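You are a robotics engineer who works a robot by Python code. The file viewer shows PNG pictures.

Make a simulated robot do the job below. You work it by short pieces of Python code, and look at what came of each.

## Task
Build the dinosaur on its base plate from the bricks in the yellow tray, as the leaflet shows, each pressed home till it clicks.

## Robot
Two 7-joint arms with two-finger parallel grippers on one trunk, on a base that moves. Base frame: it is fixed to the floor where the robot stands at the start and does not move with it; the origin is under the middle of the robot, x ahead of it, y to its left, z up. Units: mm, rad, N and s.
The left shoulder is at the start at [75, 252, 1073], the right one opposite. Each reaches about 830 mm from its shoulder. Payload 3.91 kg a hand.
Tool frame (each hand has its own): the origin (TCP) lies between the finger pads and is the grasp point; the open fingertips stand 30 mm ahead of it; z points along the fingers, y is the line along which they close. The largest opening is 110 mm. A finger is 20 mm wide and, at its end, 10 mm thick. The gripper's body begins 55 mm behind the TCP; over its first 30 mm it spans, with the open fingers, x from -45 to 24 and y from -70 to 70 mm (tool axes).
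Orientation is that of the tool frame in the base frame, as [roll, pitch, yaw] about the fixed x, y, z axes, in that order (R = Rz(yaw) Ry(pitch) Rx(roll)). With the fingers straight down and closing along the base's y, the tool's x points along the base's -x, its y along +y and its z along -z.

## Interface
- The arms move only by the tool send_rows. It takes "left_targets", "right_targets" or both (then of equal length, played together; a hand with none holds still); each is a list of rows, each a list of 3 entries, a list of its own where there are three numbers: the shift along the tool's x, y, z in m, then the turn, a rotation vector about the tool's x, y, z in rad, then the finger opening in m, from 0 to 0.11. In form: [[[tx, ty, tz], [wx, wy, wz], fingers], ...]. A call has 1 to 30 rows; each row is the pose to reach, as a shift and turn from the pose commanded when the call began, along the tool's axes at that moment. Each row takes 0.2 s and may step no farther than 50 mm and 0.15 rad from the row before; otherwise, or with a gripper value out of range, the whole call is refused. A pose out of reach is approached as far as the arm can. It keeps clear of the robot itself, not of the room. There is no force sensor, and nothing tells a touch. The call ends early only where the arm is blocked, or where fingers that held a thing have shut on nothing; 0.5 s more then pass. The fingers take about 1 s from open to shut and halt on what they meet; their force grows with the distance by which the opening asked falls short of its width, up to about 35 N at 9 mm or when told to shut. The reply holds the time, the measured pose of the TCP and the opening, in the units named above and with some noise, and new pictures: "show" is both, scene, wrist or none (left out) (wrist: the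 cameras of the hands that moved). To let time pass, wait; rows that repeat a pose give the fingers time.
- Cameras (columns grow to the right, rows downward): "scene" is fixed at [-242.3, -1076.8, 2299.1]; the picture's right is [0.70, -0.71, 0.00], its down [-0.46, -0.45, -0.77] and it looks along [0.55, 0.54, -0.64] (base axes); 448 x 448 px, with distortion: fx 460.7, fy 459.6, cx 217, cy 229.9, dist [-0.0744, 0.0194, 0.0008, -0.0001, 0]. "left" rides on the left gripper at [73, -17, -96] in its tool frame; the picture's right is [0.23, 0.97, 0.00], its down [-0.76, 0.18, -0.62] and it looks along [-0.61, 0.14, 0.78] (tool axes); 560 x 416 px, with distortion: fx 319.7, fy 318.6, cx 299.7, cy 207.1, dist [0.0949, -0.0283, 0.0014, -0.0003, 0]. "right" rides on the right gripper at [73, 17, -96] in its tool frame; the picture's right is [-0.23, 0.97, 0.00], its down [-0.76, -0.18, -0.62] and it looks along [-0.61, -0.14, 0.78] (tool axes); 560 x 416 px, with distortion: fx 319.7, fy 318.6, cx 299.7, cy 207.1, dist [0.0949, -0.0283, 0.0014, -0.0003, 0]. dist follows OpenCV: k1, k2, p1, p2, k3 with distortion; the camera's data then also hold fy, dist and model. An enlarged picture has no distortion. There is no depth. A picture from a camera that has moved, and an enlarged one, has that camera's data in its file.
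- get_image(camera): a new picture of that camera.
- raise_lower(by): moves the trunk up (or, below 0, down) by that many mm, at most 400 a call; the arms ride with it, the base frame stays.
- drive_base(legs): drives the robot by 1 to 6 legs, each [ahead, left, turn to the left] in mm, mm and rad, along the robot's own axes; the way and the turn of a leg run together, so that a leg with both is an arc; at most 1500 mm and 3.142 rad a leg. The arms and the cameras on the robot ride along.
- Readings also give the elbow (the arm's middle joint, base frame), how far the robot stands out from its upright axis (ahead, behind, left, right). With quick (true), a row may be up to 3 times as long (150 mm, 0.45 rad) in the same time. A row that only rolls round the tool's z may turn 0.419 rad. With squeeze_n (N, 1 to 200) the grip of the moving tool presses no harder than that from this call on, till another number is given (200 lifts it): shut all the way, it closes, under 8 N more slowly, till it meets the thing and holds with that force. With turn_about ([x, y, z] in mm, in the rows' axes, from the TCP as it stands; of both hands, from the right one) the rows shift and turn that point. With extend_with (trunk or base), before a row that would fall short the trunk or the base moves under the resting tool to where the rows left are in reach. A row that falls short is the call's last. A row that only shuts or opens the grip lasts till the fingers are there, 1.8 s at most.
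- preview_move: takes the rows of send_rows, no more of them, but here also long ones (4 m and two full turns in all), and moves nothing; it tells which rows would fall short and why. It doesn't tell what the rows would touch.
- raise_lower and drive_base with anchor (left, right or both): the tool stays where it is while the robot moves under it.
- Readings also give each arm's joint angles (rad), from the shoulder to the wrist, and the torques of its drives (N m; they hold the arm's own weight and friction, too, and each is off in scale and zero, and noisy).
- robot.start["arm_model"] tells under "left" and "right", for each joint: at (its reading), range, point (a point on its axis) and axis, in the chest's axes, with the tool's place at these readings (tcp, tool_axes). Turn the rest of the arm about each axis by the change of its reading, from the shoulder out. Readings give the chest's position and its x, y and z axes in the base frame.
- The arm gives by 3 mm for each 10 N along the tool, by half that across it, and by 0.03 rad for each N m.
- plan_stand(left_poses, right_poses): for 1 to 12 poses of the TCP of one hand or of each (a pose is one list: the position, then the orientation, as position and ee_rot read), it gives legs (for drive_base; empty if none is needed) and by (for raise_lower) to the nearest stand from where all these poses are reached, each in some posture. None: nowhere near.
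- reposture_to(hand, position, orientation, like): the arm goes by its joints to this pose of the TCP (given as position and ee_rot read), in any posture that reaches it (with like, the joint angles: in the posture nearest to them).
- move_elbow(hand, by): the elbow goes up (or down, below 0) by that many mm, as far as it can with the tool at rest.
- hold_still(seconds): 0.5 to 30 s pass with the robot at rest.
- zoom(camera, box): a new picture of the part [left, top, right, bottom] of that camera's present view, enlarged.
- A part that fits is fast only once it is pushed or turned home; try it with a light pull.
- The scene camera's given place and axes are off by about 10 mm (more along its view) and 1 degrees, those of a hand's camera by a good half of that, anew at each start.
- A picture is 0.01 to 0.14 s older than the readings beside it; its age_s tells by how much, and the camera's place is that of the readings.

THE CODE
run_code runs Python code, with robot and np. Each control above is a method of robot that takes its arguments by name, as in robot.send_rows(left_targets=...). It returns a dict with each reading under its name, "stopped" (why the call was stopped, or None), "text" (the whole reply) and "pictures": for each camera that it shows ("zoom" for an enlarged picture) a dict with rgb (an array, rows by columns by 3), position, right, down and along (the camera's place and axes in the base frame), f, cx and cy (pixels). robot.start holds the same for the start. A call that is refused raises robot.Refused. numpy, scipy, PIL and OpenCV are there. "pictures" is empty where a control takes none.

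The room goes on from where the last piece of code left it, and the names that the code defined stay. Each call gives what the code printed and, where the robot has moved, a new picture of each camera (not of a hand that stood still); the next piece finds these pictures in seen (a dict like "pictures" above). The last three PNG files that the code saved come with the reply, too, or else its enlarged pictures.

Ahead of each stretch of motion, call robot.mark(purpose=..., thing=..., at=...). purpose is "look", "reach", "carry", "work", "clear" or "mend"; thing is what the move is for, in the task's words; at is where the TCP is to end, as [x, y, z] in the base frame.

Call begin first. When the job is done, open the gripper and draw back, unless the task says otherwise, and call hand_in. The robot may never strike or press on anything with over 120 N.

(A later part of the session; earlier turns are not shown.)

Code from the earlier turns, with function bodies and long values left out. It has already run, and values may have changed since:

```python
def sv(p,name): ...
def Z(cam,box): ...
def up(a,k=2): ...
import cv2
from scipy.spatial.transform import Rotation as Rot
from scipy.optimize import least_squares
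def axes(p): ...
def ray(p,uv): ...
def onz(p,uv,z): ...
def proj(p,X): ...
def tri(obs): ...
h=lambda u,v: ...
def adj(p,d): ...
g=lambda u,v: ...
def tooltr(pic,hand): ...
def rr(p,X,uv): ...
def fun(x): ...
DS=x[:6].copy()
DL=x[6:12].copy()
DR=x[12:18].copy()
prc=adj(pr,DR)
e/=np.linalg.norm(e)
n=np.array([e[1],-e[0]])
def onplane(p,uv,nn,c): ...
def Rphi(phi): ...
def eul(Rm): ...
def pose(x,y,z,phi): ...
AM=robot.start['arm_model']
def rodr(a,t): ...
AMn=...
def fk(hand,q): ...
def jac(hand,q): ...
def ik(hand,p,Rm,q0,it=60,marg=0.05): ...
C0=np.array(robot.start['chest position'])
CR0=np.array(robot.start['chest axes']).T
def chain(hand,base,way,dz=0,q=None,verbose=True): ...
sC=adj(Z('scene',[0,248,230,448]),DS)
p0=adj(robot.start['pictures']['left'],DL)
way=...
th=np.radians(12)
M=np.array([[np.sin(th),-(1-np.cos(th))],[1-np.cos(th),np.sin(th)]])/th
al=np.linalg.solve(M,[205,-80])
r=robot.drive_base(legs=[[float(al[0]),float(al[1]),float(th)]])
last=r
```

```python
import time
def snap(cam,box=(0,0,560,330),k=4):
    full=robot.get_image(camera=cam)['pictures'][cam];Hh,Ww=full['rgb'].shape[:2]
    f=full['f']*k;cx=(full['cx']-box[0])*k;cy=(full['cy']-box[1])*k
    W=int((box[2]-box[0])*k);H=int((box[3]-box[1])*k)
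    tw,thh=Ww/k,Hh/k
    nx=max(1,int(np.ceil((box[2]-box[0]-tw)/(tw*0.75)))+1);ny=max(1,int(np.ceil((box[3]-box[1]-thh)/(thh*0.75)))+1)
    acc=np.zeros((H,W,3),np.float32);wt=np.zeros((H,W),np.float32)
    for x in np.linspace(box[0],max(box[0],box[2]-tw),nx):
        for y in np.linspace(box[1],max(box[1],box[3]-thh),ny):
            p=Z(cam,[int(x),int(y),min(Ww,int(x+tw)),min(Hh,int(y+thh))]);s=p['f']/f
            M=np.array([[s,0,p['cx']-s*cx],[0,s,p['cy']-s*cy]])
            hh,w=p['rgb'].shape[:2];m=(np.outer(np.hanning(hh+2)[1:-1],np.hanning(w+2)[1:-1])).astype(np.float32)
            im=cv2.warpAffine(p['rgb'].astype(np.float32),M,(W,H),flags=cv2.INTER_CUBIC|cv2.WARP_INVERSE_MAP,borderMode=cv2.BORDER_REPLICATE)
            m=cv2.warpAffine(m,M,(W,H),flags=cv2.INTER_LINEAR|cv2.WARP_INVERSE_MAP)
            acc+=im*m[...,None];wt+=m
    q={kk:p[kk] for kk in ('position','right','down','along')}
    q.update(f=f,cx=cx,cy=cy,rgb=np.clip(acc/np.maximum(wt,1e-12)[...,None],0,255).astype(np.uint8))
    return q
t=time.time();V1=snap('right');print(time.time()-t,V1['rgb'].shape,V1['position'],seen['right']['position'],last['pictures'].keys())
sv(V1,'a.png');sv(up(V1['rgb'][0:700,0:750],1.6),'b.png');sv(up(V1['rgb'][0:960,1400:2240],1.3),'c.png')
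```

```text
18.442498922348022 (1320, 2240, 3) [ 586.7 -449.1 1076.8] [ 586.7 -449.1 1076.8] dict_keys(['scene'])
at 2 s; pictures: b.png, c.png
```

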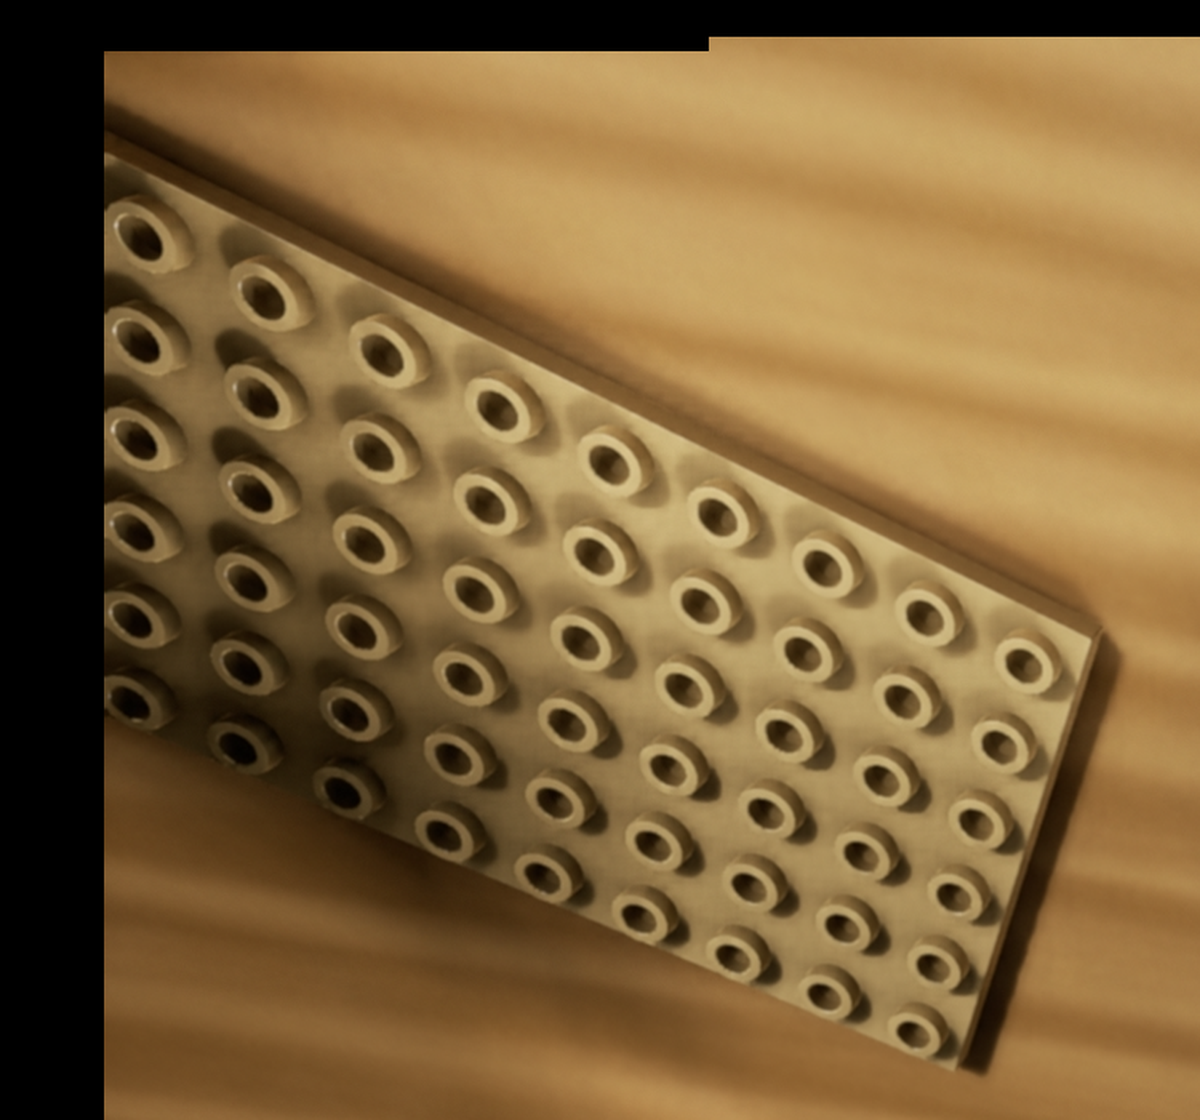

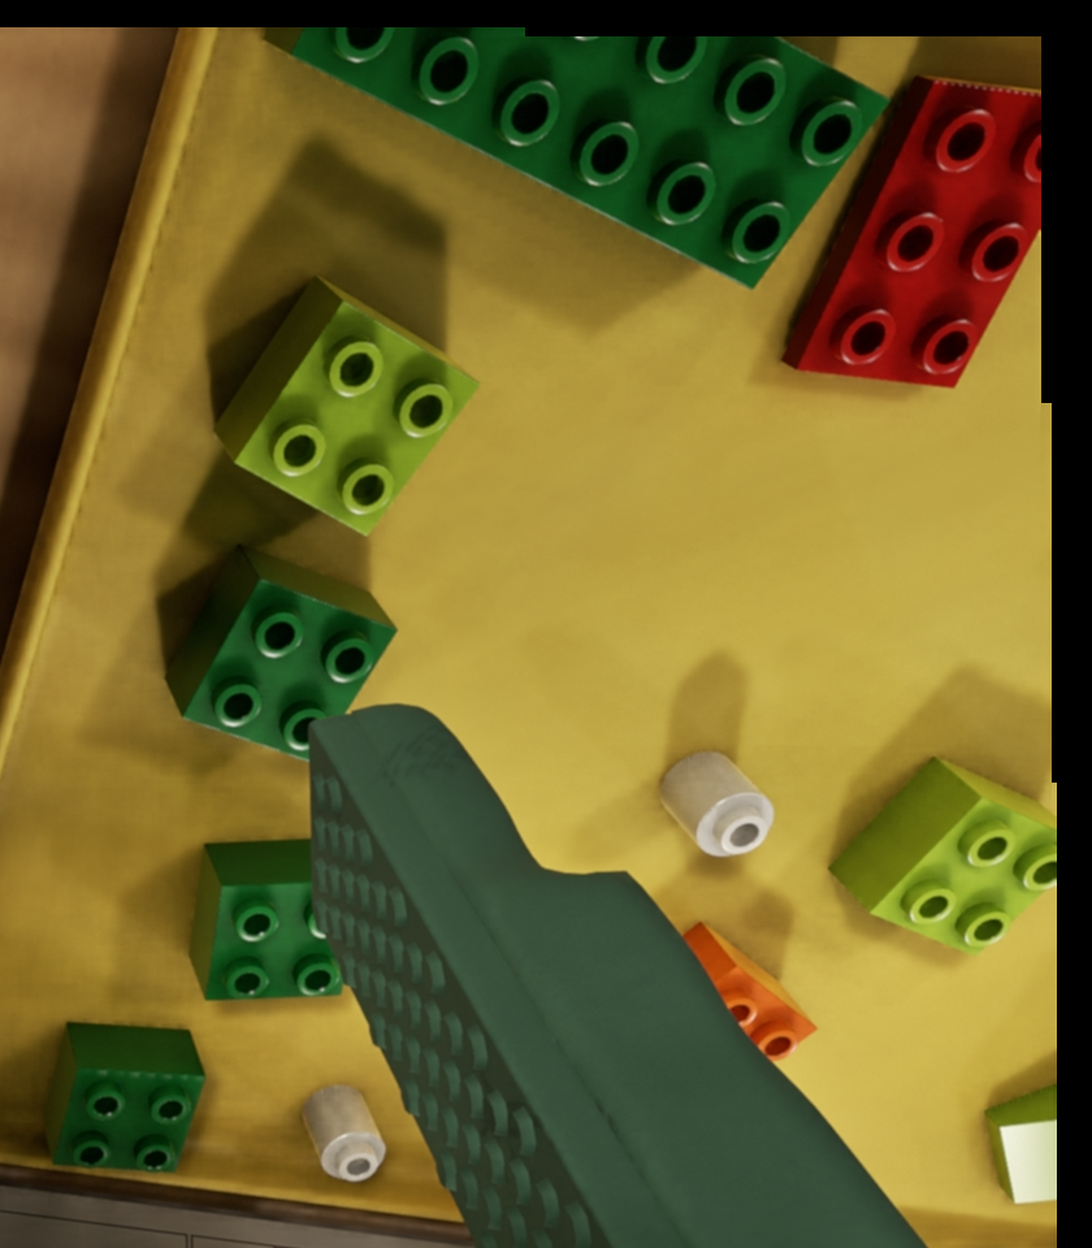

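```python
from scipy.ndimage import map_coordinates,gaussian_filter
def T_(Rm,t):
    T=np.eye(4);T[:3,:3]=Rm;T[:3,3]=t;return T
def Tv(d): return T_(Rot.from_rotvec(d[3:6]).as_matrix(),d[:3])
def vT(T): return np.r_[T[:3,3],Rot.from_matrix(T[:3,:3]).as_rotvec()]
def Tz(x,y,z,a=0): return T_(Rot.from_euler('z',np.radians(a)).as_matrix(),[x,y,z])
inv=np.linalg.inv
def ap(T,X): return np.asarray(X,float)@T[:3,:3].T+T[:3,3]
def camT(p):
    U,_,Vt=np.linalg.svd(axes(p));return T_(U@Vt,p['position'])
def show(T): return np.r_[T[:3,3],np.degrees(Rot.from_matrix(T[:3,:3]).as_euler('xyz'))].round(2)
def pj(p,Xc): return Xc[:,:2]/Xc[:,2:]*p['f']+[p['cx'],p['cy']]
G=dict(ri=2.8,ro=4.7,sh=4.0,gap=0.1,lip=4.0)
def circ(c,r,N=24):
    a=np.arange(N)*2*np.pi/N;return np.c_[c[0]+r*np.cos(a),c[1]+r*np.sin(a),np.full(N,c[2])],np.c_[-np.sin(a),np.cos(a),0*a]
def line(a,b,N=None):
    a=np.array(a,float);b=np.array(b,float);Ln=np.linalg.norm(b-a);N=N or max(3,int(round(Ln/4))*3)
    s=np.linspace(0.06,0.94,N)[:,None];return a+(b-a)*s,np.tile((b-a)/Ln,(N,1))
KIND=dict(b22=(2,2,19.2),b26=(6,2,19.2),b23=(3,2,19.2),p23=(3,2,6.4),plate=(10,6,6.4),s23=(3,2,19.2),s22=(2,2,19.2),rnd=(1,1,19.2))
def faces(kind,G=G):
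    nx,ny,hh=KIND[kind];a=nx*8-G['gap'];b=ny*8-G['gap']
    prof=[(-a,0),(a,0),(a,hh),(-a,hh)] if kind[0]!='s' else [(-a,0),(a,0),(a,hh),(nx*8-16,hh),(-a,G['lip'])]
    return prof,b
def studsof(kind):
    nx,ny,hh=KIND[kind]
    return [((i-(nx-1)/2)*16,(j-(ny-1)/2)*16) for i in (range(nx) if kind[0]!='s' else [nx-1]) for j in range(ny)]
def model(kind,eye,G=G,parts='hoe'):
    # slopes: studs at +x end; origin bottom centre
    nx,ny,hh=KIND[kind];out=[];lab=[]
    def add(c,l): out.append(c);lab.extend([l]*len(c[0]))
    for sx,sy in studsof(kind):
        if 'h' in parts:add(circ((sx,sy,hh+G['sh']),G['ri']),'h')
        if 'o' in parts:add(circ((sx,sy,hh+G['sh']),G['ro']),'o')
    if 'e' in parts:
      if kind=='rnd':
        r_=8-G['gap'];add(circ((0,0,hh),r_,36),'e');X,Tn=circ((0,0,0),r_,36);k=((eye-X)[:,:2]*X[:,:2]).sum(1)>0
        add((X[k],Tn[k]),'b');dd=np.linalg.norm(eye[:2])
        if dd>r_*2:
            for s in (1,-1):
                a=np.arctan2(eye[1],eye[0])+s*np.arccos(r_/dd);add(line((r_*np.cos(a),r_*np.sin(a),0),(r_*np.cos(a),r_*np.sin(a),hh)),'e')
      else:
        prof,b=faces(kind,G);m=len(prof);vis=[]
        for i in range(m):
            p,q=np.array(prof[i]),np.array(prof[(i+1)%m]);nn=np.array([q[1]-p[1],p[0]-q[0]]);vis.append(nn@(eye[[0,2]]-p)>0)
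        for i in range(m):
            p,q=prof[i],prof[(i+1)%m]
            if vis[i] or vis[i-1]:add(line((p[0],-b,p[1]),(p[0],b,p[1])),'b' if p[1]==0 else 'e')
            for s in (1,-1):
                if vis[i] or s*eye[1]>b:add(line((p[0],s*b,p[1]),(q[0],s*b,q[1]),N=max(3,int(np.hypot(round((p[0]-q[0])/8)*8,0)*0.7) if p[0]!=q[0] else (12 if hh>10 and i==1 or kind[0]=='b' else 4))),'b' if i==0 else 'e')
    return np.vstack([o[0] for o in out]),np.vstack([o[1] for o in out]),np.array(lab)
def hidden(Xc,occ):
    m=np.zeros(len(Xc),bool)
    for Tb,lo,hi in occ:
        Ti=inv(Tb);o=Ti[:3,3];d=ap(Ti,Xc)-o;d[np.abs(d)<1e-9]=1e-9
        t1=(np.array(lo)-o)/d;t2=(np.array(hi)-o)/d
        tn=np.minimum(t1,t2).max(1);tf=np.maximum(t1,t2).min(1);m|=(tn<tf)&(tn<1)&(tf>0)
    return m
def selfhid(kind,X,lab,eye,G=G):
    hh=KIND[kind][2];m=np.zeros(len(X),bool);st=np.array(studsof(kind))
    for z in np.linspace(hh+0.1,hh+G['sh'],5):
        Y=X+(eye-X)*((z-X[:,2])/(eye[2]-X[:,2]))[:,None]
        m|=(np.linalg.norm(Y[:,None,:2]-st[None],axis=2).min(1)<G['ro']+0.4)
    return m&((lab=='e')|(lab=='b'))
def prep(p):
    if 'im' not in p: p['im']=gaussian_filter(np.sqrt(p['rgb'].astype(np.float32)+4)*16,(1,1,0))
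    return p['im']
def search(p,Xc,Tc,rng,thr=1.5):
    im=prep(p);u=pj(p,Xc);t=pj(p,Xc+Tc*0.1)-u;t/=np.linalg.norm(t,axis=1)[:,None];nn=np.c_[t[:,1],-t[:,0]]
    s=np.arange(-rng-1,rng+1.01,0.5);Q=u[:,None]+nn[:,None]*s[None,:,None]
    v=np.stack([map_coordinates(im[...,c],[Q[...,1],Q[...,0]],order=1,mode='nearest') for c in range(3)],-1)
    gm=np.linalg.norm(v[:,2:]-v[:,:-2],axis=2);s=s[1:-1]
    pk=(gm[:,1:-1]>=gm[:,2:])&(gm[:,1:-1]>gm[:,:-2]);sc=gm[:,1:-1]*pk*np.exp(-0.5*(s[1:-1]/(0.7*rng))**2)
    i=sc.argmax(1)+1;ar=np.arange(len(u));a,b,c=gm[ar,i-1],gm[ar,i],gm[ar,i+1]
    off=s[i]+0.25*(a-c)/np.minimum(a-2*b+c,-1e-6)
    Hh,Ww=im.shape[:2]
    ok=(sc.max(1)>0)&(b>thr)&(u[:,0]>3)&(u[:,0]<Ww-4)&(u[:,1]>3)&(u[:,1]<Hh-4)&(v.max(2).min(1)>32.05)
    return u+nn*np.where(ok,off,0)[:,None],nn,ok
def match(p,kind,T,rng,occ=(),parts='hoe',G=G):
    eye=inv(T)[:3,3];X,Tn,lab=model(kind,eye,G,parts);Xc=ap(T,X)
    q,nn,ok=search(p,Xc,Tn@T[:3,:3].T,rng);vis=~hidden(Xc,occ)&~selfhid(kind,X,lab,eye,G)&(Xc[:,2]>10)
    return dict(X=X,q=q,n=nn,ok=ok&vis,lab=lab,vis=vis,eye=eye)
def fit(p,items,T,rmm=(2,1.5,1,0.6,0.4),occ=(),dof=(0,1,2,3,4,5),parts='hoe'):
    # items: kind or list of (kind,Trel); T object->camera
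    if isinstance(items,str):items=[(items,np.eye(4))]
    dof=list(dof)
    for rm in rmm:
        sc=p['f']/T[2,3];rng=max(2.5,rm*sc);Xs=[];qs=[];ns=[];nv=0
        for i,(k,Tr) in enumerate(items):
            oc=list(occ)+[bx for j,(k2,T2) in enumerate(items) if j!=i for bx in boxes(k2,T@T2)]
            m=match(p,k,T@Tr,rng,oc,parts);ok=m['ok'];Xs.append(ap(Tr,m['X'][ok]));qs.append(m['q'][ok]);ns.append(m['n'][ok]);nv+=m['vis'].sum()
        X=np.vstack(Xs);q=np.vstack(qs);nn=np.vstack(ns)
        def full(d):
            v=np.zeros(6);v[dof]=d;v[3:]/=30;return T@Tv(v)
        s=least_squares(lambda d:((pj(p,ap(full(d),X))-q)*nn).sum(1),np.zeros(len(dof)),loss='cauchy',f_scale=max(0.7,rng/4))
        T=full(s.x)
    fit.info='n %d/%d med %.2fpx inl %.2f'%(len(X),nv,np.median(np.abs(s.fun)),np.mean(np.abs(s.fun)<1.2));fit.score=np.sum(np.abs(s.fun)<1.2)
    return T
def boxes(kind,T):
    nx,ny,hh=KIND[kind];a=nx*8-0.5;b=ny*8-0.5
    if kind=='plate':return []
    if kind[0]=='s':
        o=[(T,(a-15,-b,0.3),(a,b,hh-0.3))]+[(T,(-a+(2*a-15)*f_,-b,0.3),(a,b,G['lip']+(hh-G['lip'])*f_)) for f_ in (0,.17,.33,.5,.67,.83)]
    else:o=[(T,(-a,-b,0.3),(a,b,hh-0.3))]
    return o
def draw(p,objs,occ=(),crop=True,size=1000,pad=50):
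    us=[]
    for i,(k,T) in enumerate(objs):
        eye=inv(T)[:3,3];X,_,lab=model(k,eye);Xc=ap(T,X);oc=list(occ)+[bx for j,(k2,T2) in enumerate(objs) if j!=i for bx in boxes(k2,T2)]
        us.append(pj(p,Xc[~hidden(Xc,oc)&~selfhid(k,X,lab,eye)]))
    u=np.vstack(us);im=p['rgb'];Hh,Ww=im.shape[:2];lo=np.zeros(2,int)
    if crop:
        lo=np.clip(u.min(0)-pad,0,[Ww-20,Hh-20]).astype(int);hi=np.clip(u.max(0)+pad,20,[Ww,Hh]).astype(int);im=im[lo[1]:hi[1],lo[0]:hi[0]]
    k=size/max(im.shape[:2]);im=cv2.resize(im,None,fx=k,fy=k,interpolation=cv2.INTER_CUBIC);im=(255*(im/255.)**0.75).astype(np.uint8)
    for x_,y_ in (u-lo+0.5)*k-0.5:cv2.circle(im,(int(x_*16),int(y_*16)),20,(255,0,255),-1,cv2.LINE_AA,4)
    return im
def Kof(p): return np.array([[p['f'],0,p['cx']],[0,p['f'],p['cy']],[0,0,1]])
def pnp(p,X,uv,T0):
    X=np.array(X,float);uv=np.array(uv,float)
    s=least_squares(lambda d:(pj(p,ap(T0@Tv(d),X))-uv).ravel(),np.zeros(6),x_scale=[1,1,1,.02,.02,.02]);return T0@Tv(s.x)
Cw=camT(V1)@Tv(DR)
PL=Tz(690,-679.5,738,-121.7)
X=[(-72,-40,10.4),(-72,40,10.4),(56,-40,10.4),(56,40,10.4)];uv=np.array([(1026,665),(916,1032),(139,238),(128,705)])/1.6
Tp=pnp(V1,X,uv,inv(Cw)@PL);print(show(Cw@Tp))
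Tp=fit(V1,'plate',Tp,parts='h');print(show(Cw@Tp),fit.info)
sv(draw(V1,[('plate',Tp)],size=1300),'a.png')
BR=dict(gA=('b22',726.1,-338.4,-21.4),limeB=('b22',676.4,-334.5,-27.4),g26=('b26',622,-306.5,66.4),red=('p23',654.3,-214.5,-8.2),gB=('b22',791.8,-328.2,1),gC=('b22',844.2,-357.4,-7),limeA=('b22',779.7,-177.7,-24.6),w1=('rnd',764,-235.8,0),w2=('rnd',857.2,-299.6,0),gslope=('s23',704.1,-140.1,65.5),orange=('s22',823.5,-219.9,143.1),lslope=('s23',864.4,-102.1,119.7))
sv(draw(V1,[(k,inv(Cw)@Tz(x_,y_,741,a_)) for k,x_,y_,a_ in BR.values()],size=1300),'b.png')
```

```text
[ 693.42 -677.78  735.51    0.04   -0.57 -121.41]
[ 693.46 -677.99  735.36    0.05    0.08 -121.36] n 1296/1440 med 0.19px inl 1.00
at 2 s; pictures: a.png, b.png
```

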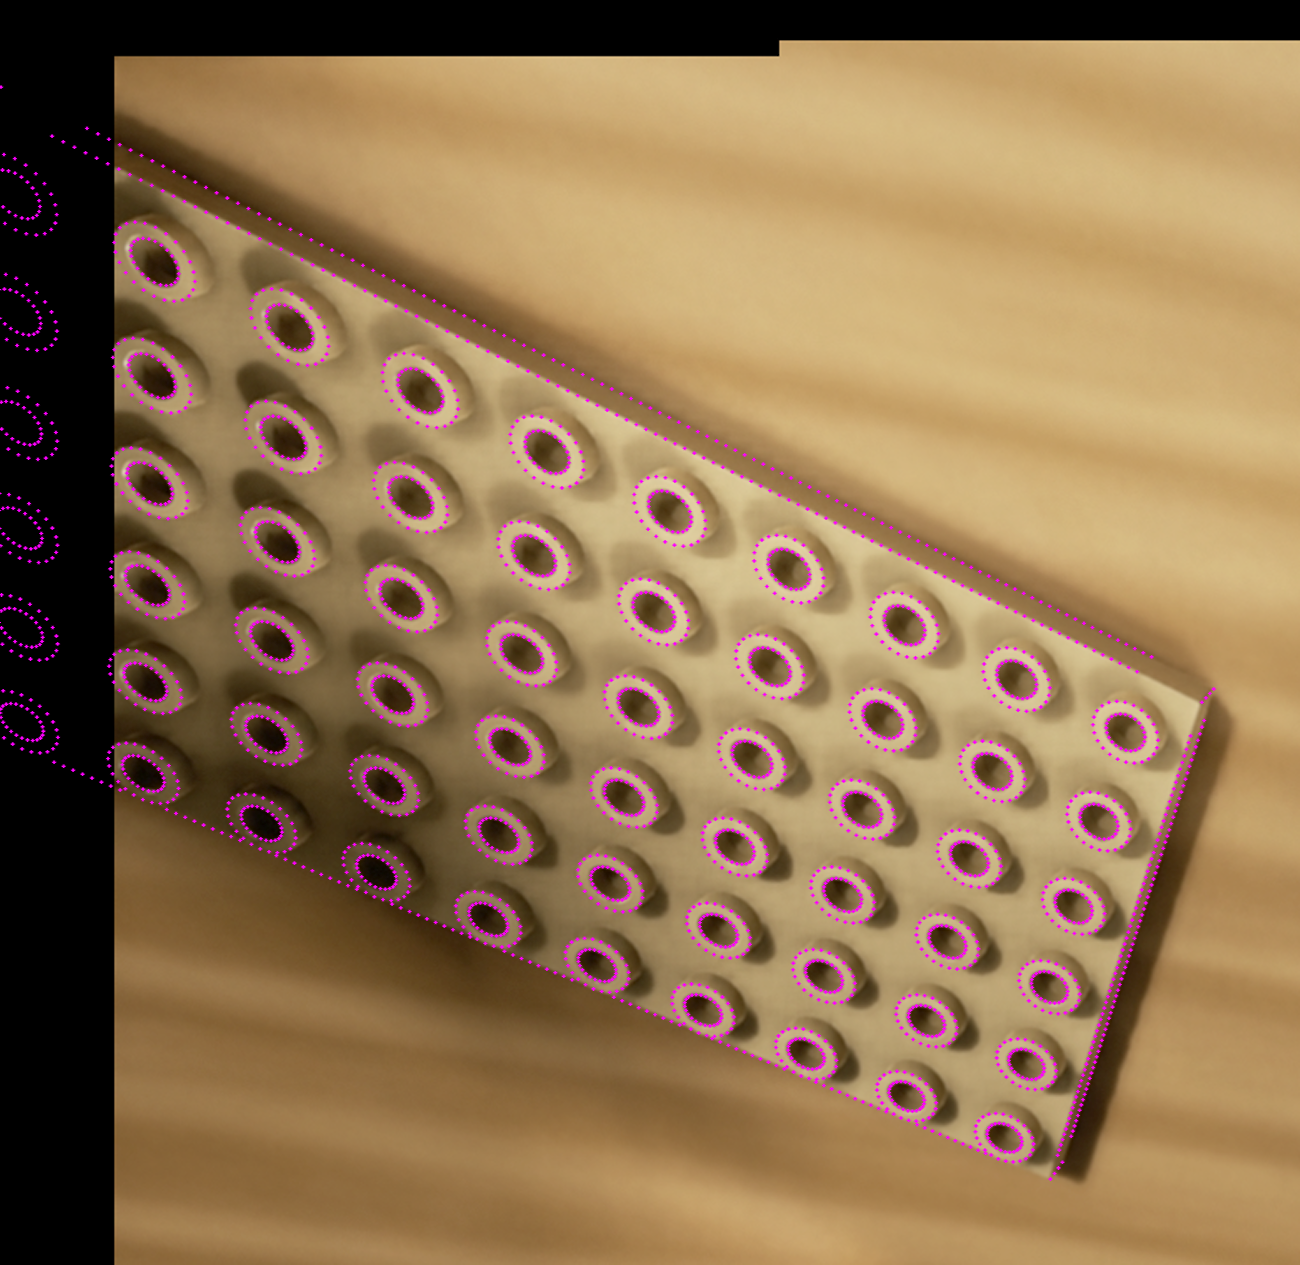

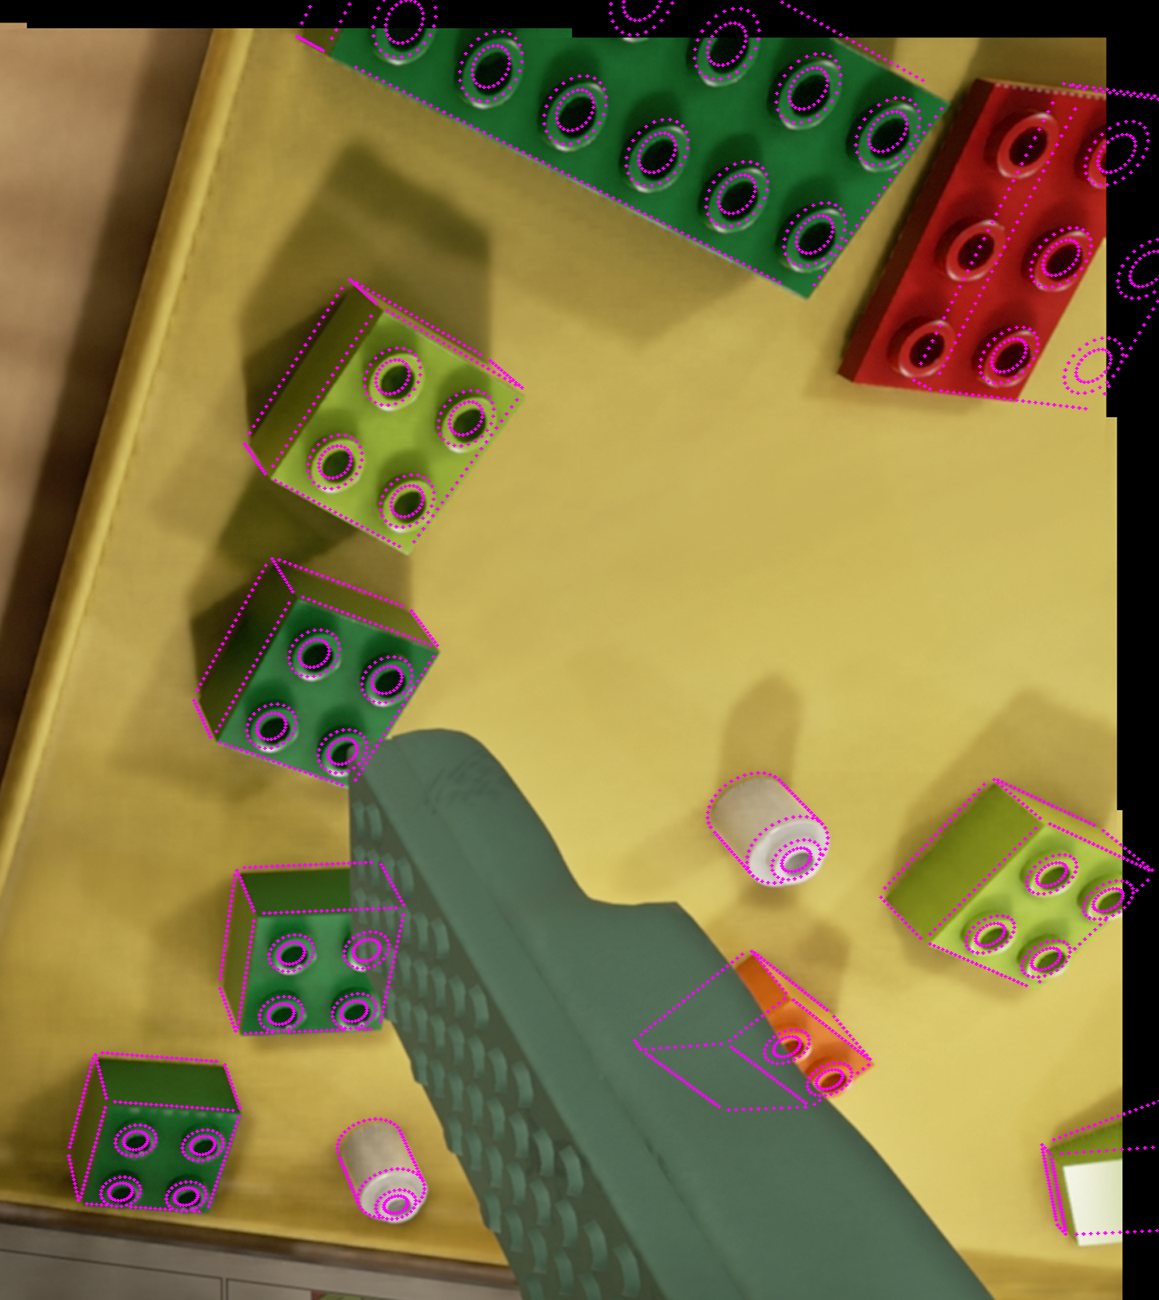

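```python
Ac=np.array([[-0.2272,0.9738,0],[-0.7608,-0.1775,-0.6242],[-0.6079,-0.1418,0.7813]]).T;U,_,Vt=np.linalg.svd(Ac)
XN=T_(U@Vt,[73,17,-96]);XC=XN@Tv(DR);print(XC)
def focc(gap):
    Ti=inv(XC);a=gap/2-0.7
    return [(Ti,(-11,a,-60),(11,a+12.5,31)),(Ti,(-11,-a-12.5,-60),(11,-a,31)),(Ti,(-11,a,-60),(11,a+19,0)),(Ti,(-11,-a-19,-60),(11,-a,0)),(Ti,(-45,-70,-90),(25,70,-54))]
BR['red']=('p23',652,-230.3,-8.2)
BW={k:Tz(x_,y_,741,a_) for k,(kk,x_,y_,a_) in BR.items()};BK={k:v[0] for k,v in BR.items()}
F1={}
for k in ['gA','limeB','g26','red','gB','gC','limeA']:
    F1[k]=fit(V1,BK[k],inv(Cw)@BW[k],occ=focc(110));print(k,show(Cw@F1[k]),show(inv(Tp)@F1[k]),fit.info)
def fitG(p,objs,keys,occ=()):
    ms=[match(p,k,T,4,occ) for k,T in objs]
    def f(x):
        G2=dict(G);G2.update(zip(keys,x[:len(keys)]));res=[]
        for i,((k,T),m) in enumerate(zip(objs,ms)):
            X,_,_=model(k,m['eye'],G2);d=x[len(keys)+6*i:][:6]*[1,1,1,.03,.03,.03]
            res.append(((pj(p,ap(T@Tv(d),X))-m['q'])*m['n']).sum(1)[m['ok']])
        return np.concatenate(res)
    s=least_squares(f,np.r_[[G[k] for k in keys],np.zeros(6*len(objs))],loss='cauchy',f_scale=0.7);return dict(zip(keys,s.x.round(3)))
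print(fitG(V1,[('plate',Tp)],['ri','ro','sh','gap']))
print(fitG(V1,[(BK[k],F1[k]) for k in F1],['ri','ro','sh','gap'],focc(110)))
fA=Z('right',[120,175,213,244]);fB=Z('right',[390,125,483,194])
def mk(p,pts,k=2):
    im=up(p,k);im=(255*(im/255.)**0.6).astype(np.uint8)
    for u in (pj(p,ap(inv(XC),pts))+0.5)*k-0.5:cv2.circle(im,(int(u[0]*16),int(u[1]*16)),30,(255,0,255),-1,cv2.LINE_AA,4)
    return im
def fpts(gap): return [(x_,s*gap/2,z_) for s in (1,-1) for x_ in (10,-10) for z_ in range(30,-50,-5)]
sv(mk(fA,fpts(110)),'a.png');sv(mk(fB,fpts(110)),'b.png');sv(mk(V1,fpts(110),0.7),'c.png')
```

```text
[[ -0.23  -0.76  -0.61  81.46]
 [  0.97  -0.18  -0.15  24.27]
 [  0.    -0.62   0.78 -95.33]
 [  0.     0.     0.     1.  ]]
gA [ 728.69 -336.22  736.95   -0.07    0.4   -21.37] [-310.18 -147.77    1.27   -0.15    0.46   99.98] n 314/320 med 0.48px inl 0.94
limeB [ 677.79 -333.26  739.92    0.18    0.07  -28.42] [-286.22 -192.77    4.31    0.1     0.12   92.94] n 366/366 med 0.25px inl 0.93
g26 [ 622.76 -305.81  741.09    0.62    0.01   66.34] [-281.03 -254.05    5.55    0.68    0.09 -172.3 ] n 519/806 med 0.41px inl 0.84
red [ 652.9  -228.88  740.23    0.43    0.62   -7.51] [-362.4  -268.34    4.58    0.37    0.7   113.84] n 402/467 med 0.39px inl 0.87
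gB [ 795.13 -326.18  737.56   -0.01   -0.24    1.47] [-353.33  -96.26    1.78   -0.05   -0.15  122.83] n 257/258 med 0.32px inl 0.95
gC [ 848.81 -355.74  736.88   -0.24   -0.22   -6.25] [-356.02  -35.04    1.03   -0.3    -0.14  115.11] n 354/358 med 0.33px inl 0.91
limeA [ 781.89 -174.68  739.19    0.45    0.07  -23.71] [-475.81 -186.41    3.3     0.37    0.13   97.65] n 325/355 med 0.27px inl 0.97
{'ri': np.float64(2.785), 'ro': np.float64(4.68), 'sh': np.float64(4.161), 'gap': np.float64(0.201)}
{'ri': np.float64(2.834), 'ro': np.float64(4.7), 'sh': np.float64(4.347), 'gap': np.float64(0.348)}
at 2 s; pictures: a.png, b.png, c.png
```

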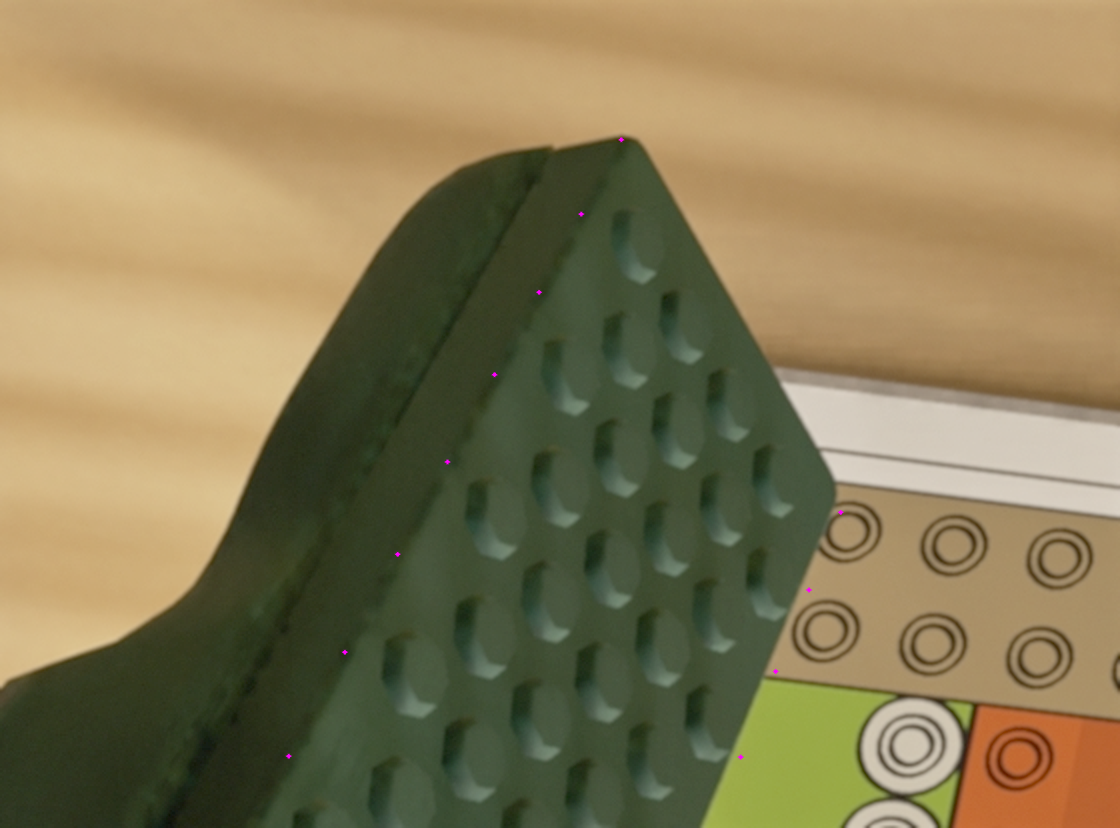

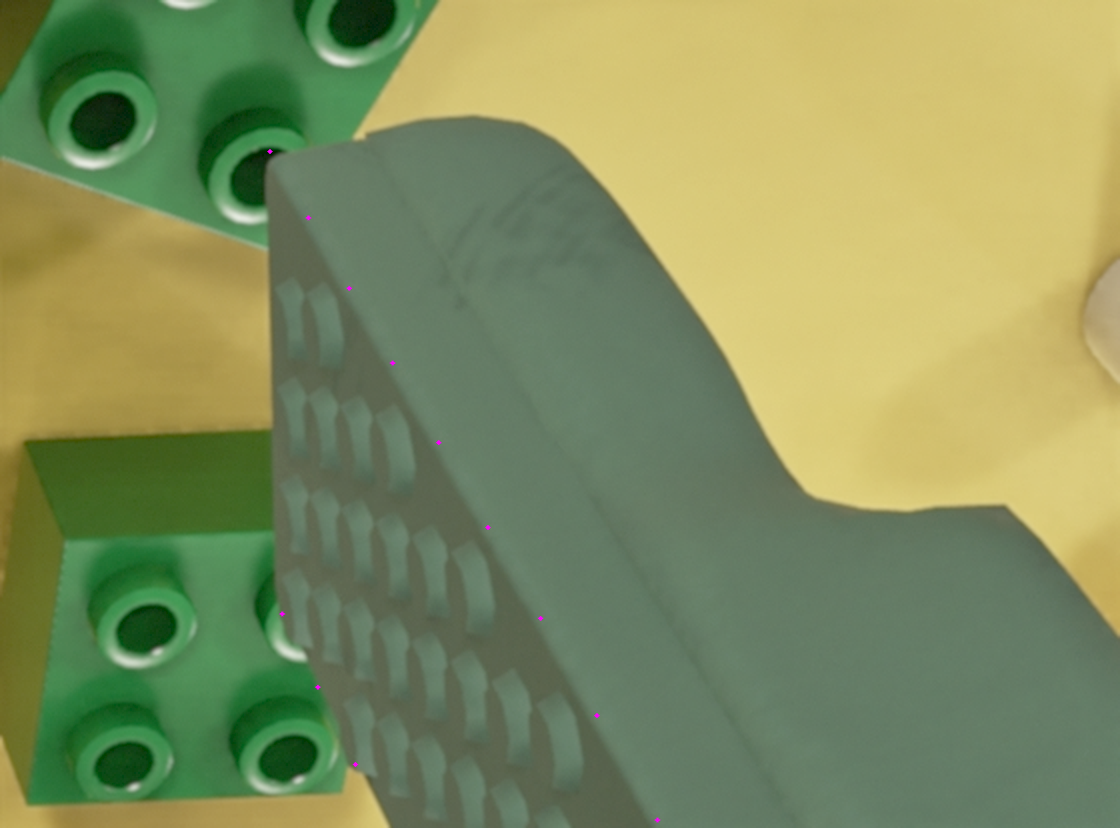

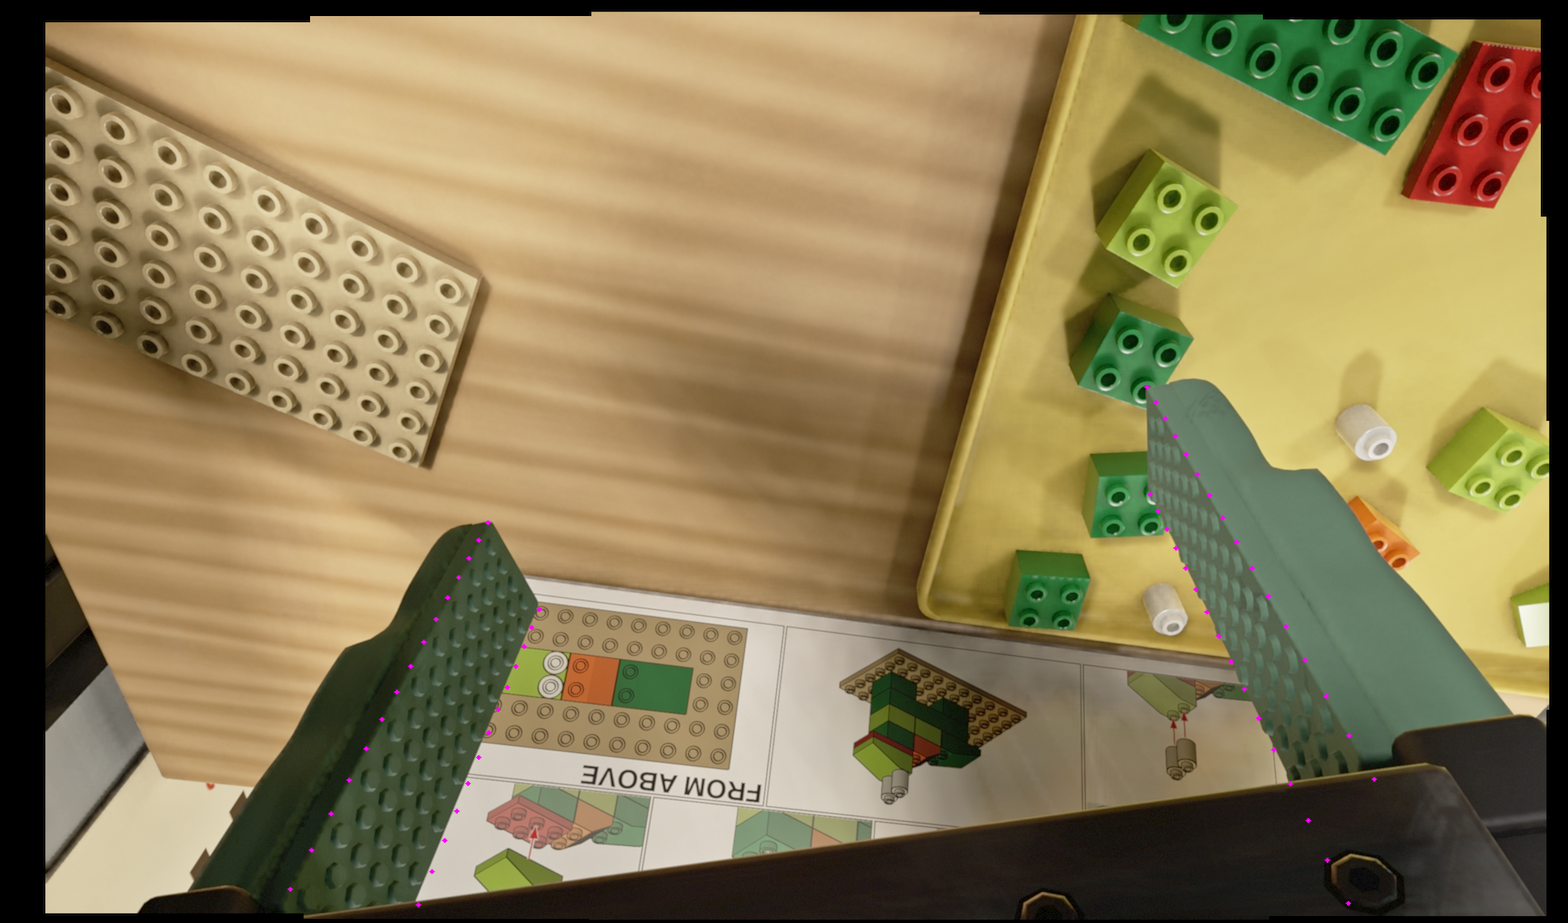

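```python
from scipy.interpolate import PchipInterpolator
G.update(sh=4.4,gap=0.2)
def meas(r): return T_(Rot.from_euler('xyz',r['right_ee_rot']).as_matrix(),r['right_position'])
print(show(meas(last)),show(camT(V1)@inv(XN)))
CMD=T_(Rphi(11.75),(meas(last)[:3,3]+(camT(V1)@inv(XN))[:3,3])/2);GAP=110.
FL=np.diag([-1.,1,-1])
def phiof(T): return np.degrees(np.arctan2(-T[1,0],-T[0,0]))
def tshow(T): return show(T@T_(FL,[0,0,0]))
LOG=[]
def send(Ts,gaps,**kw):
    global CMD,GAP,last
    rows=[]
    for T,g_ in zip(Ts,gaps):
        v=vT(inv(CMD)@T);rows.append([[float(a) for a in v[:3]/1000],[float(a) for a in v[3:]],float(g_/1000)])
    r=robot.send_rows(right_targets=rows,**kw);last=r;CMD=Ts[-1].copy();GAP=gaps[-1];LOG.append((CMD.copy(),r))
    print('t',r['clock'],'rows',len(rows),'stopped',r['stopped'],'cmd',tshow(CMD),'meas-cmd',(meas(r)[:3,3]-CMD[:3,3]).round(1),np.degrees(vT(inv(CMD)@meas(r))[3:]),'gap',r['right_finger_gap'])
    if r['stopped'] or 'short' in r['text']:print(r['text'])
    return r
def state():
    el=np.array(last['right_elbow']);print('q',last['right_joint angles'],'elbow uvz',np.r_[el[:2]@n,el[:2]@e,el[2]].round(0),'chest',last['chest position'],'tau',last['right_joint torques'])
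def plan(T1,vias=(),gap=None,dphi=None,v=42,w=0.27,rad=35,rot=(0,1),gw=(0,0.8)):
    pts=[CMD[:3,3]]+[np.array(a,float) for a in vias]+[T1[:3,3]];D=[pts[0]]
    for i in range(1,len(pts)-1):
        a,b,c=pts[i-1:i+2];la,lc=np.linalg.norm(a-b),np.linalg.norm(c-b)
        A=b+(a-b)*min(rad/la,0.5 if i>1 else 0.6);C=b+(c-b)*min(rad/lc,0.5 if i<len(pts)-2 else 0.6)
        D+=[(1-t)**2*A+2*t*(1-t)*b+t*t*C for t in np.linspace(0,1,12)]
    D=np.array(D+[pts[-1]]);sl=np.r_[0,np.cumsum(np.linalg.norm(np.diff(D,axis=0),axis=1)+1e-9)];Ln=sl[-1]
    d0=(phiof(T1)-phiof(CMD)+180)%360-180
    if dphi is not None:d0+=360*round((dphi-d0)/360)
    Rz=lambda a:Rot.from_euler('z',np.radians(a)).as_matrix()
    rest=Rot.from_matrix((Rz(d0)@CMD[:3,:3]).T@T1[:3,:3]).as_rotvec()
    for N in range(2,31):
        m=min(2.5,N/2);vel=np.minimum(1,np.minimum(np.arange(N)+0.7,N-np.arange(N)-0.3)/m);s=np.cumsum(vel)/vel.sum()
        sr=np.clip((s-rot[0])/(rot[1]-rot[0]),0,1)
        if np.diff(np.r_[0,s]).max()*Ln<=v and np.diff(np.r_[0,sr]).max()*abs(np.radians(d0))<=w:break
    Ts=[T_(Rz(d0*b)@CMD[:3,:3]@Rot.from_rotvec(rest*b).as_matrix(),[np.interp(a*Ln,sl,D[:,j]) for j in range(3)]) for a,b in zip(s,sr)]
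    gap=GAP if gap is None else gap
    return Ts,list(GAP+(gap-GAP)*np.clip((s-gw[0])/(gw[1]-gw[0]),0,1))
def preview(Ts,gaps):
    rows=[]
    for T,g_ in zip(Ts,gaps):
        v=vT(inv(CMD)@T);rows.append([[float(a) for a in v[:3]/1000],[float(a) for a in v[3:]],float(g_/1000)])
    t=robot.preview_move(right_targets=rows)['text'];print(t);return t
def graspT(Tb,flip=False,dx=0,tip=7.5):
    a=np.degrees(np.arctan2(Tb[1,0],Tb[0,0]));return T_(Rphi(a+180*flip),ap(Tb,[dx,0,10])+[0,0,tip+20])
CMD1=CMD.copy();PLW=CMD@XC@Tp
zb=PLW[2,3]+3.5
for k in BW:
    if k in F1:
        T=CMD@XC@F1[k];o=(CMD@XC)[:3,3];c=o+(T[:3,3]-o)*(zb-o[2])/(T[2,3]-o[2]);BW[k]=Tz(*c,show(T)[5])
    else:BW[k]=Tz(2,1.5,zb-741)@BW[k]
    print(k,show(BW[k]))
Th=Tz(0,0,40)@graspT(BW['gA'])
pl_=plan(Th,[Th[:3,3]+[-10,-15,50]],gap=48);t=preview(*pl_)
if 'would fall short' not in t:
    robot.mark(purpose='reach',thing='dark green 2x2 brick (rear leg)',at=graspT(BW['gA'])[:3,3].tolist())
    send(*pl_);state()
```

```text
[ 660.9  -451.4   980.2   179.97    0.06 -168.22] [ 661.39 -450.99  980.62  179.92   -0.12 -168.41]
gA [ 727.75 -337.16  738.95    0.      0.    -21.22]
limeB [ 678.01 -333.42  738.95    0.      0.    -28.26]
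g26 [ 622.93 -305.65  738.95    0.      0.     66.5 ]
red [ 652.82 -228.8   738.95    0.      0.     -7.36]
gB [ 794.23 -326.73  738.95    0.      0.      1.63]
gC [ 847.35 -356.16  738.95    0.      0.     -6.09]
limeA [ 781.5  -174.73  738.95    0.      0.    -23.55]
w1 [ 766.   -234.3   738.95    0.      0.      0.  ]
w2 [ 859.2  -298.1   738.95    0.      0.      0.  ]
gslope [ 706.1  -138.6   738.95    0.      0.     65.5 ]
orange [ 825.5  -218.4   738.95    0.      0.    143.1 ]
lslope [ 866.4  -100.6   738.95    0.      0.    119.7 ]
every row is in reach
t 4.1 rows 8 stopped None cmd [ 727.75 -337.16  816.45    0.      0.    -21.22] meas-cmd [0.7 0.2 1.3] [-0.09  0.17  0.19] gap 47.8
q [-0.323, 2.253, 0.41, 1.957, 1.812, -0.902, 1.309] elbow uvz [ 651. -394. 1192.] chest [259.4, -66.2, 1083.4] tau [15.0, 6.79, 5.48, -3.1, 0.06, -0.01, 0.2]
at 4 s; pictures: scene, right
```

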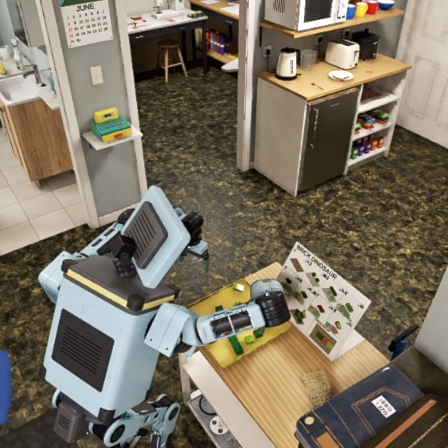

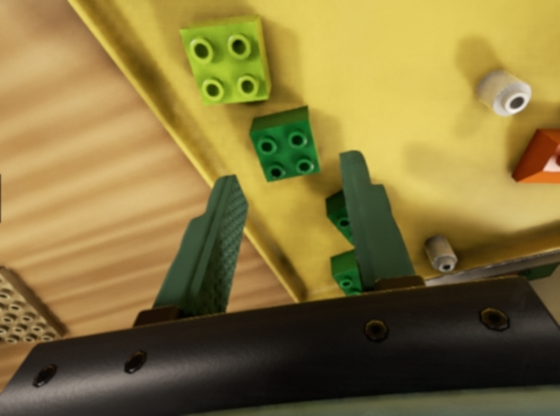

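```python
V2=snap('right',(140,0,560,300),4);CMD2=CMD.copy()
def cw(): return CMD@XC
F2={}
for k in ['gA','limeB','w1','w2']:
    F2[k]=fit(V2,BK[k],inv(cw())@BW[k],occ=focc(GAP),rmm=(2.5,2,1.5,1,0.6,0.4,0.4),dof=(0,1,2) if BK[k]=='rnd' else range(6));print(k,show(cw()@F2[k]),show(BW[k]),fit.info)
print(fitG(V2,[(BK[k],F2[k]) for k in ['gA']],['ri','ro','sh','gap'],focc(GAP)))
print(fitG(V2,[(BK[k],F2[k]) for k in ['limeB']],['ri','ro','sh','gap'],focc(GAP)))
print(tshow(camT(V2)@inv(XN)))
sv(draw(V2,[(BK[k],F2[k]) for k in ['gA','limeB']],focc(GAP)),'a.png')
fC=Z('right',[200,130,386,268]);sv(mk(fC,fpts(48)),'b.png')
```

```text
gA [ 727.29 -338.02  739.06    0.89   -0.64  -20.63] [ 727.75 -337.16  738.95    0.      0.    -21.22] n 216/365 med 0.43px inl 0.74
limeB [ 677.64 -333.6   739.72    0.95   -0.01  -28.19] [ 678.01 -333.42  738.95    0.      0.    -28.26] n 244/366 med 0.71px inl 0.59
w1 [ 763.02 -237.22  740.69   -0.      0.      0.  ] [ 766.   -234.3   738.95    0.      0.      0.  ] n 125/126 med 0.44px inl 0.85
w2 [ 854.53 -300.14  742.27   -0.      0.      0.  ] [ 859.2  -298.1   738.95    0.      0.      0.  ] n 122/124 med 0.32px inl 0.94
{'ri': np.float64(2.892), 'ro': np.float64(4.589), 'sh': np.float64(4.279), 'gap': np.float64(0.416)}
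{'ri': np.float64(2.778), 'ro': np.float64(4.731), 'sh': np.float64(4.151), 'gap': np.float64(0.193)}
[ 729.27 -335.96  816.21    0.01    0.15  -21.49]
at 4 s; pictures: a.png, b.png
```

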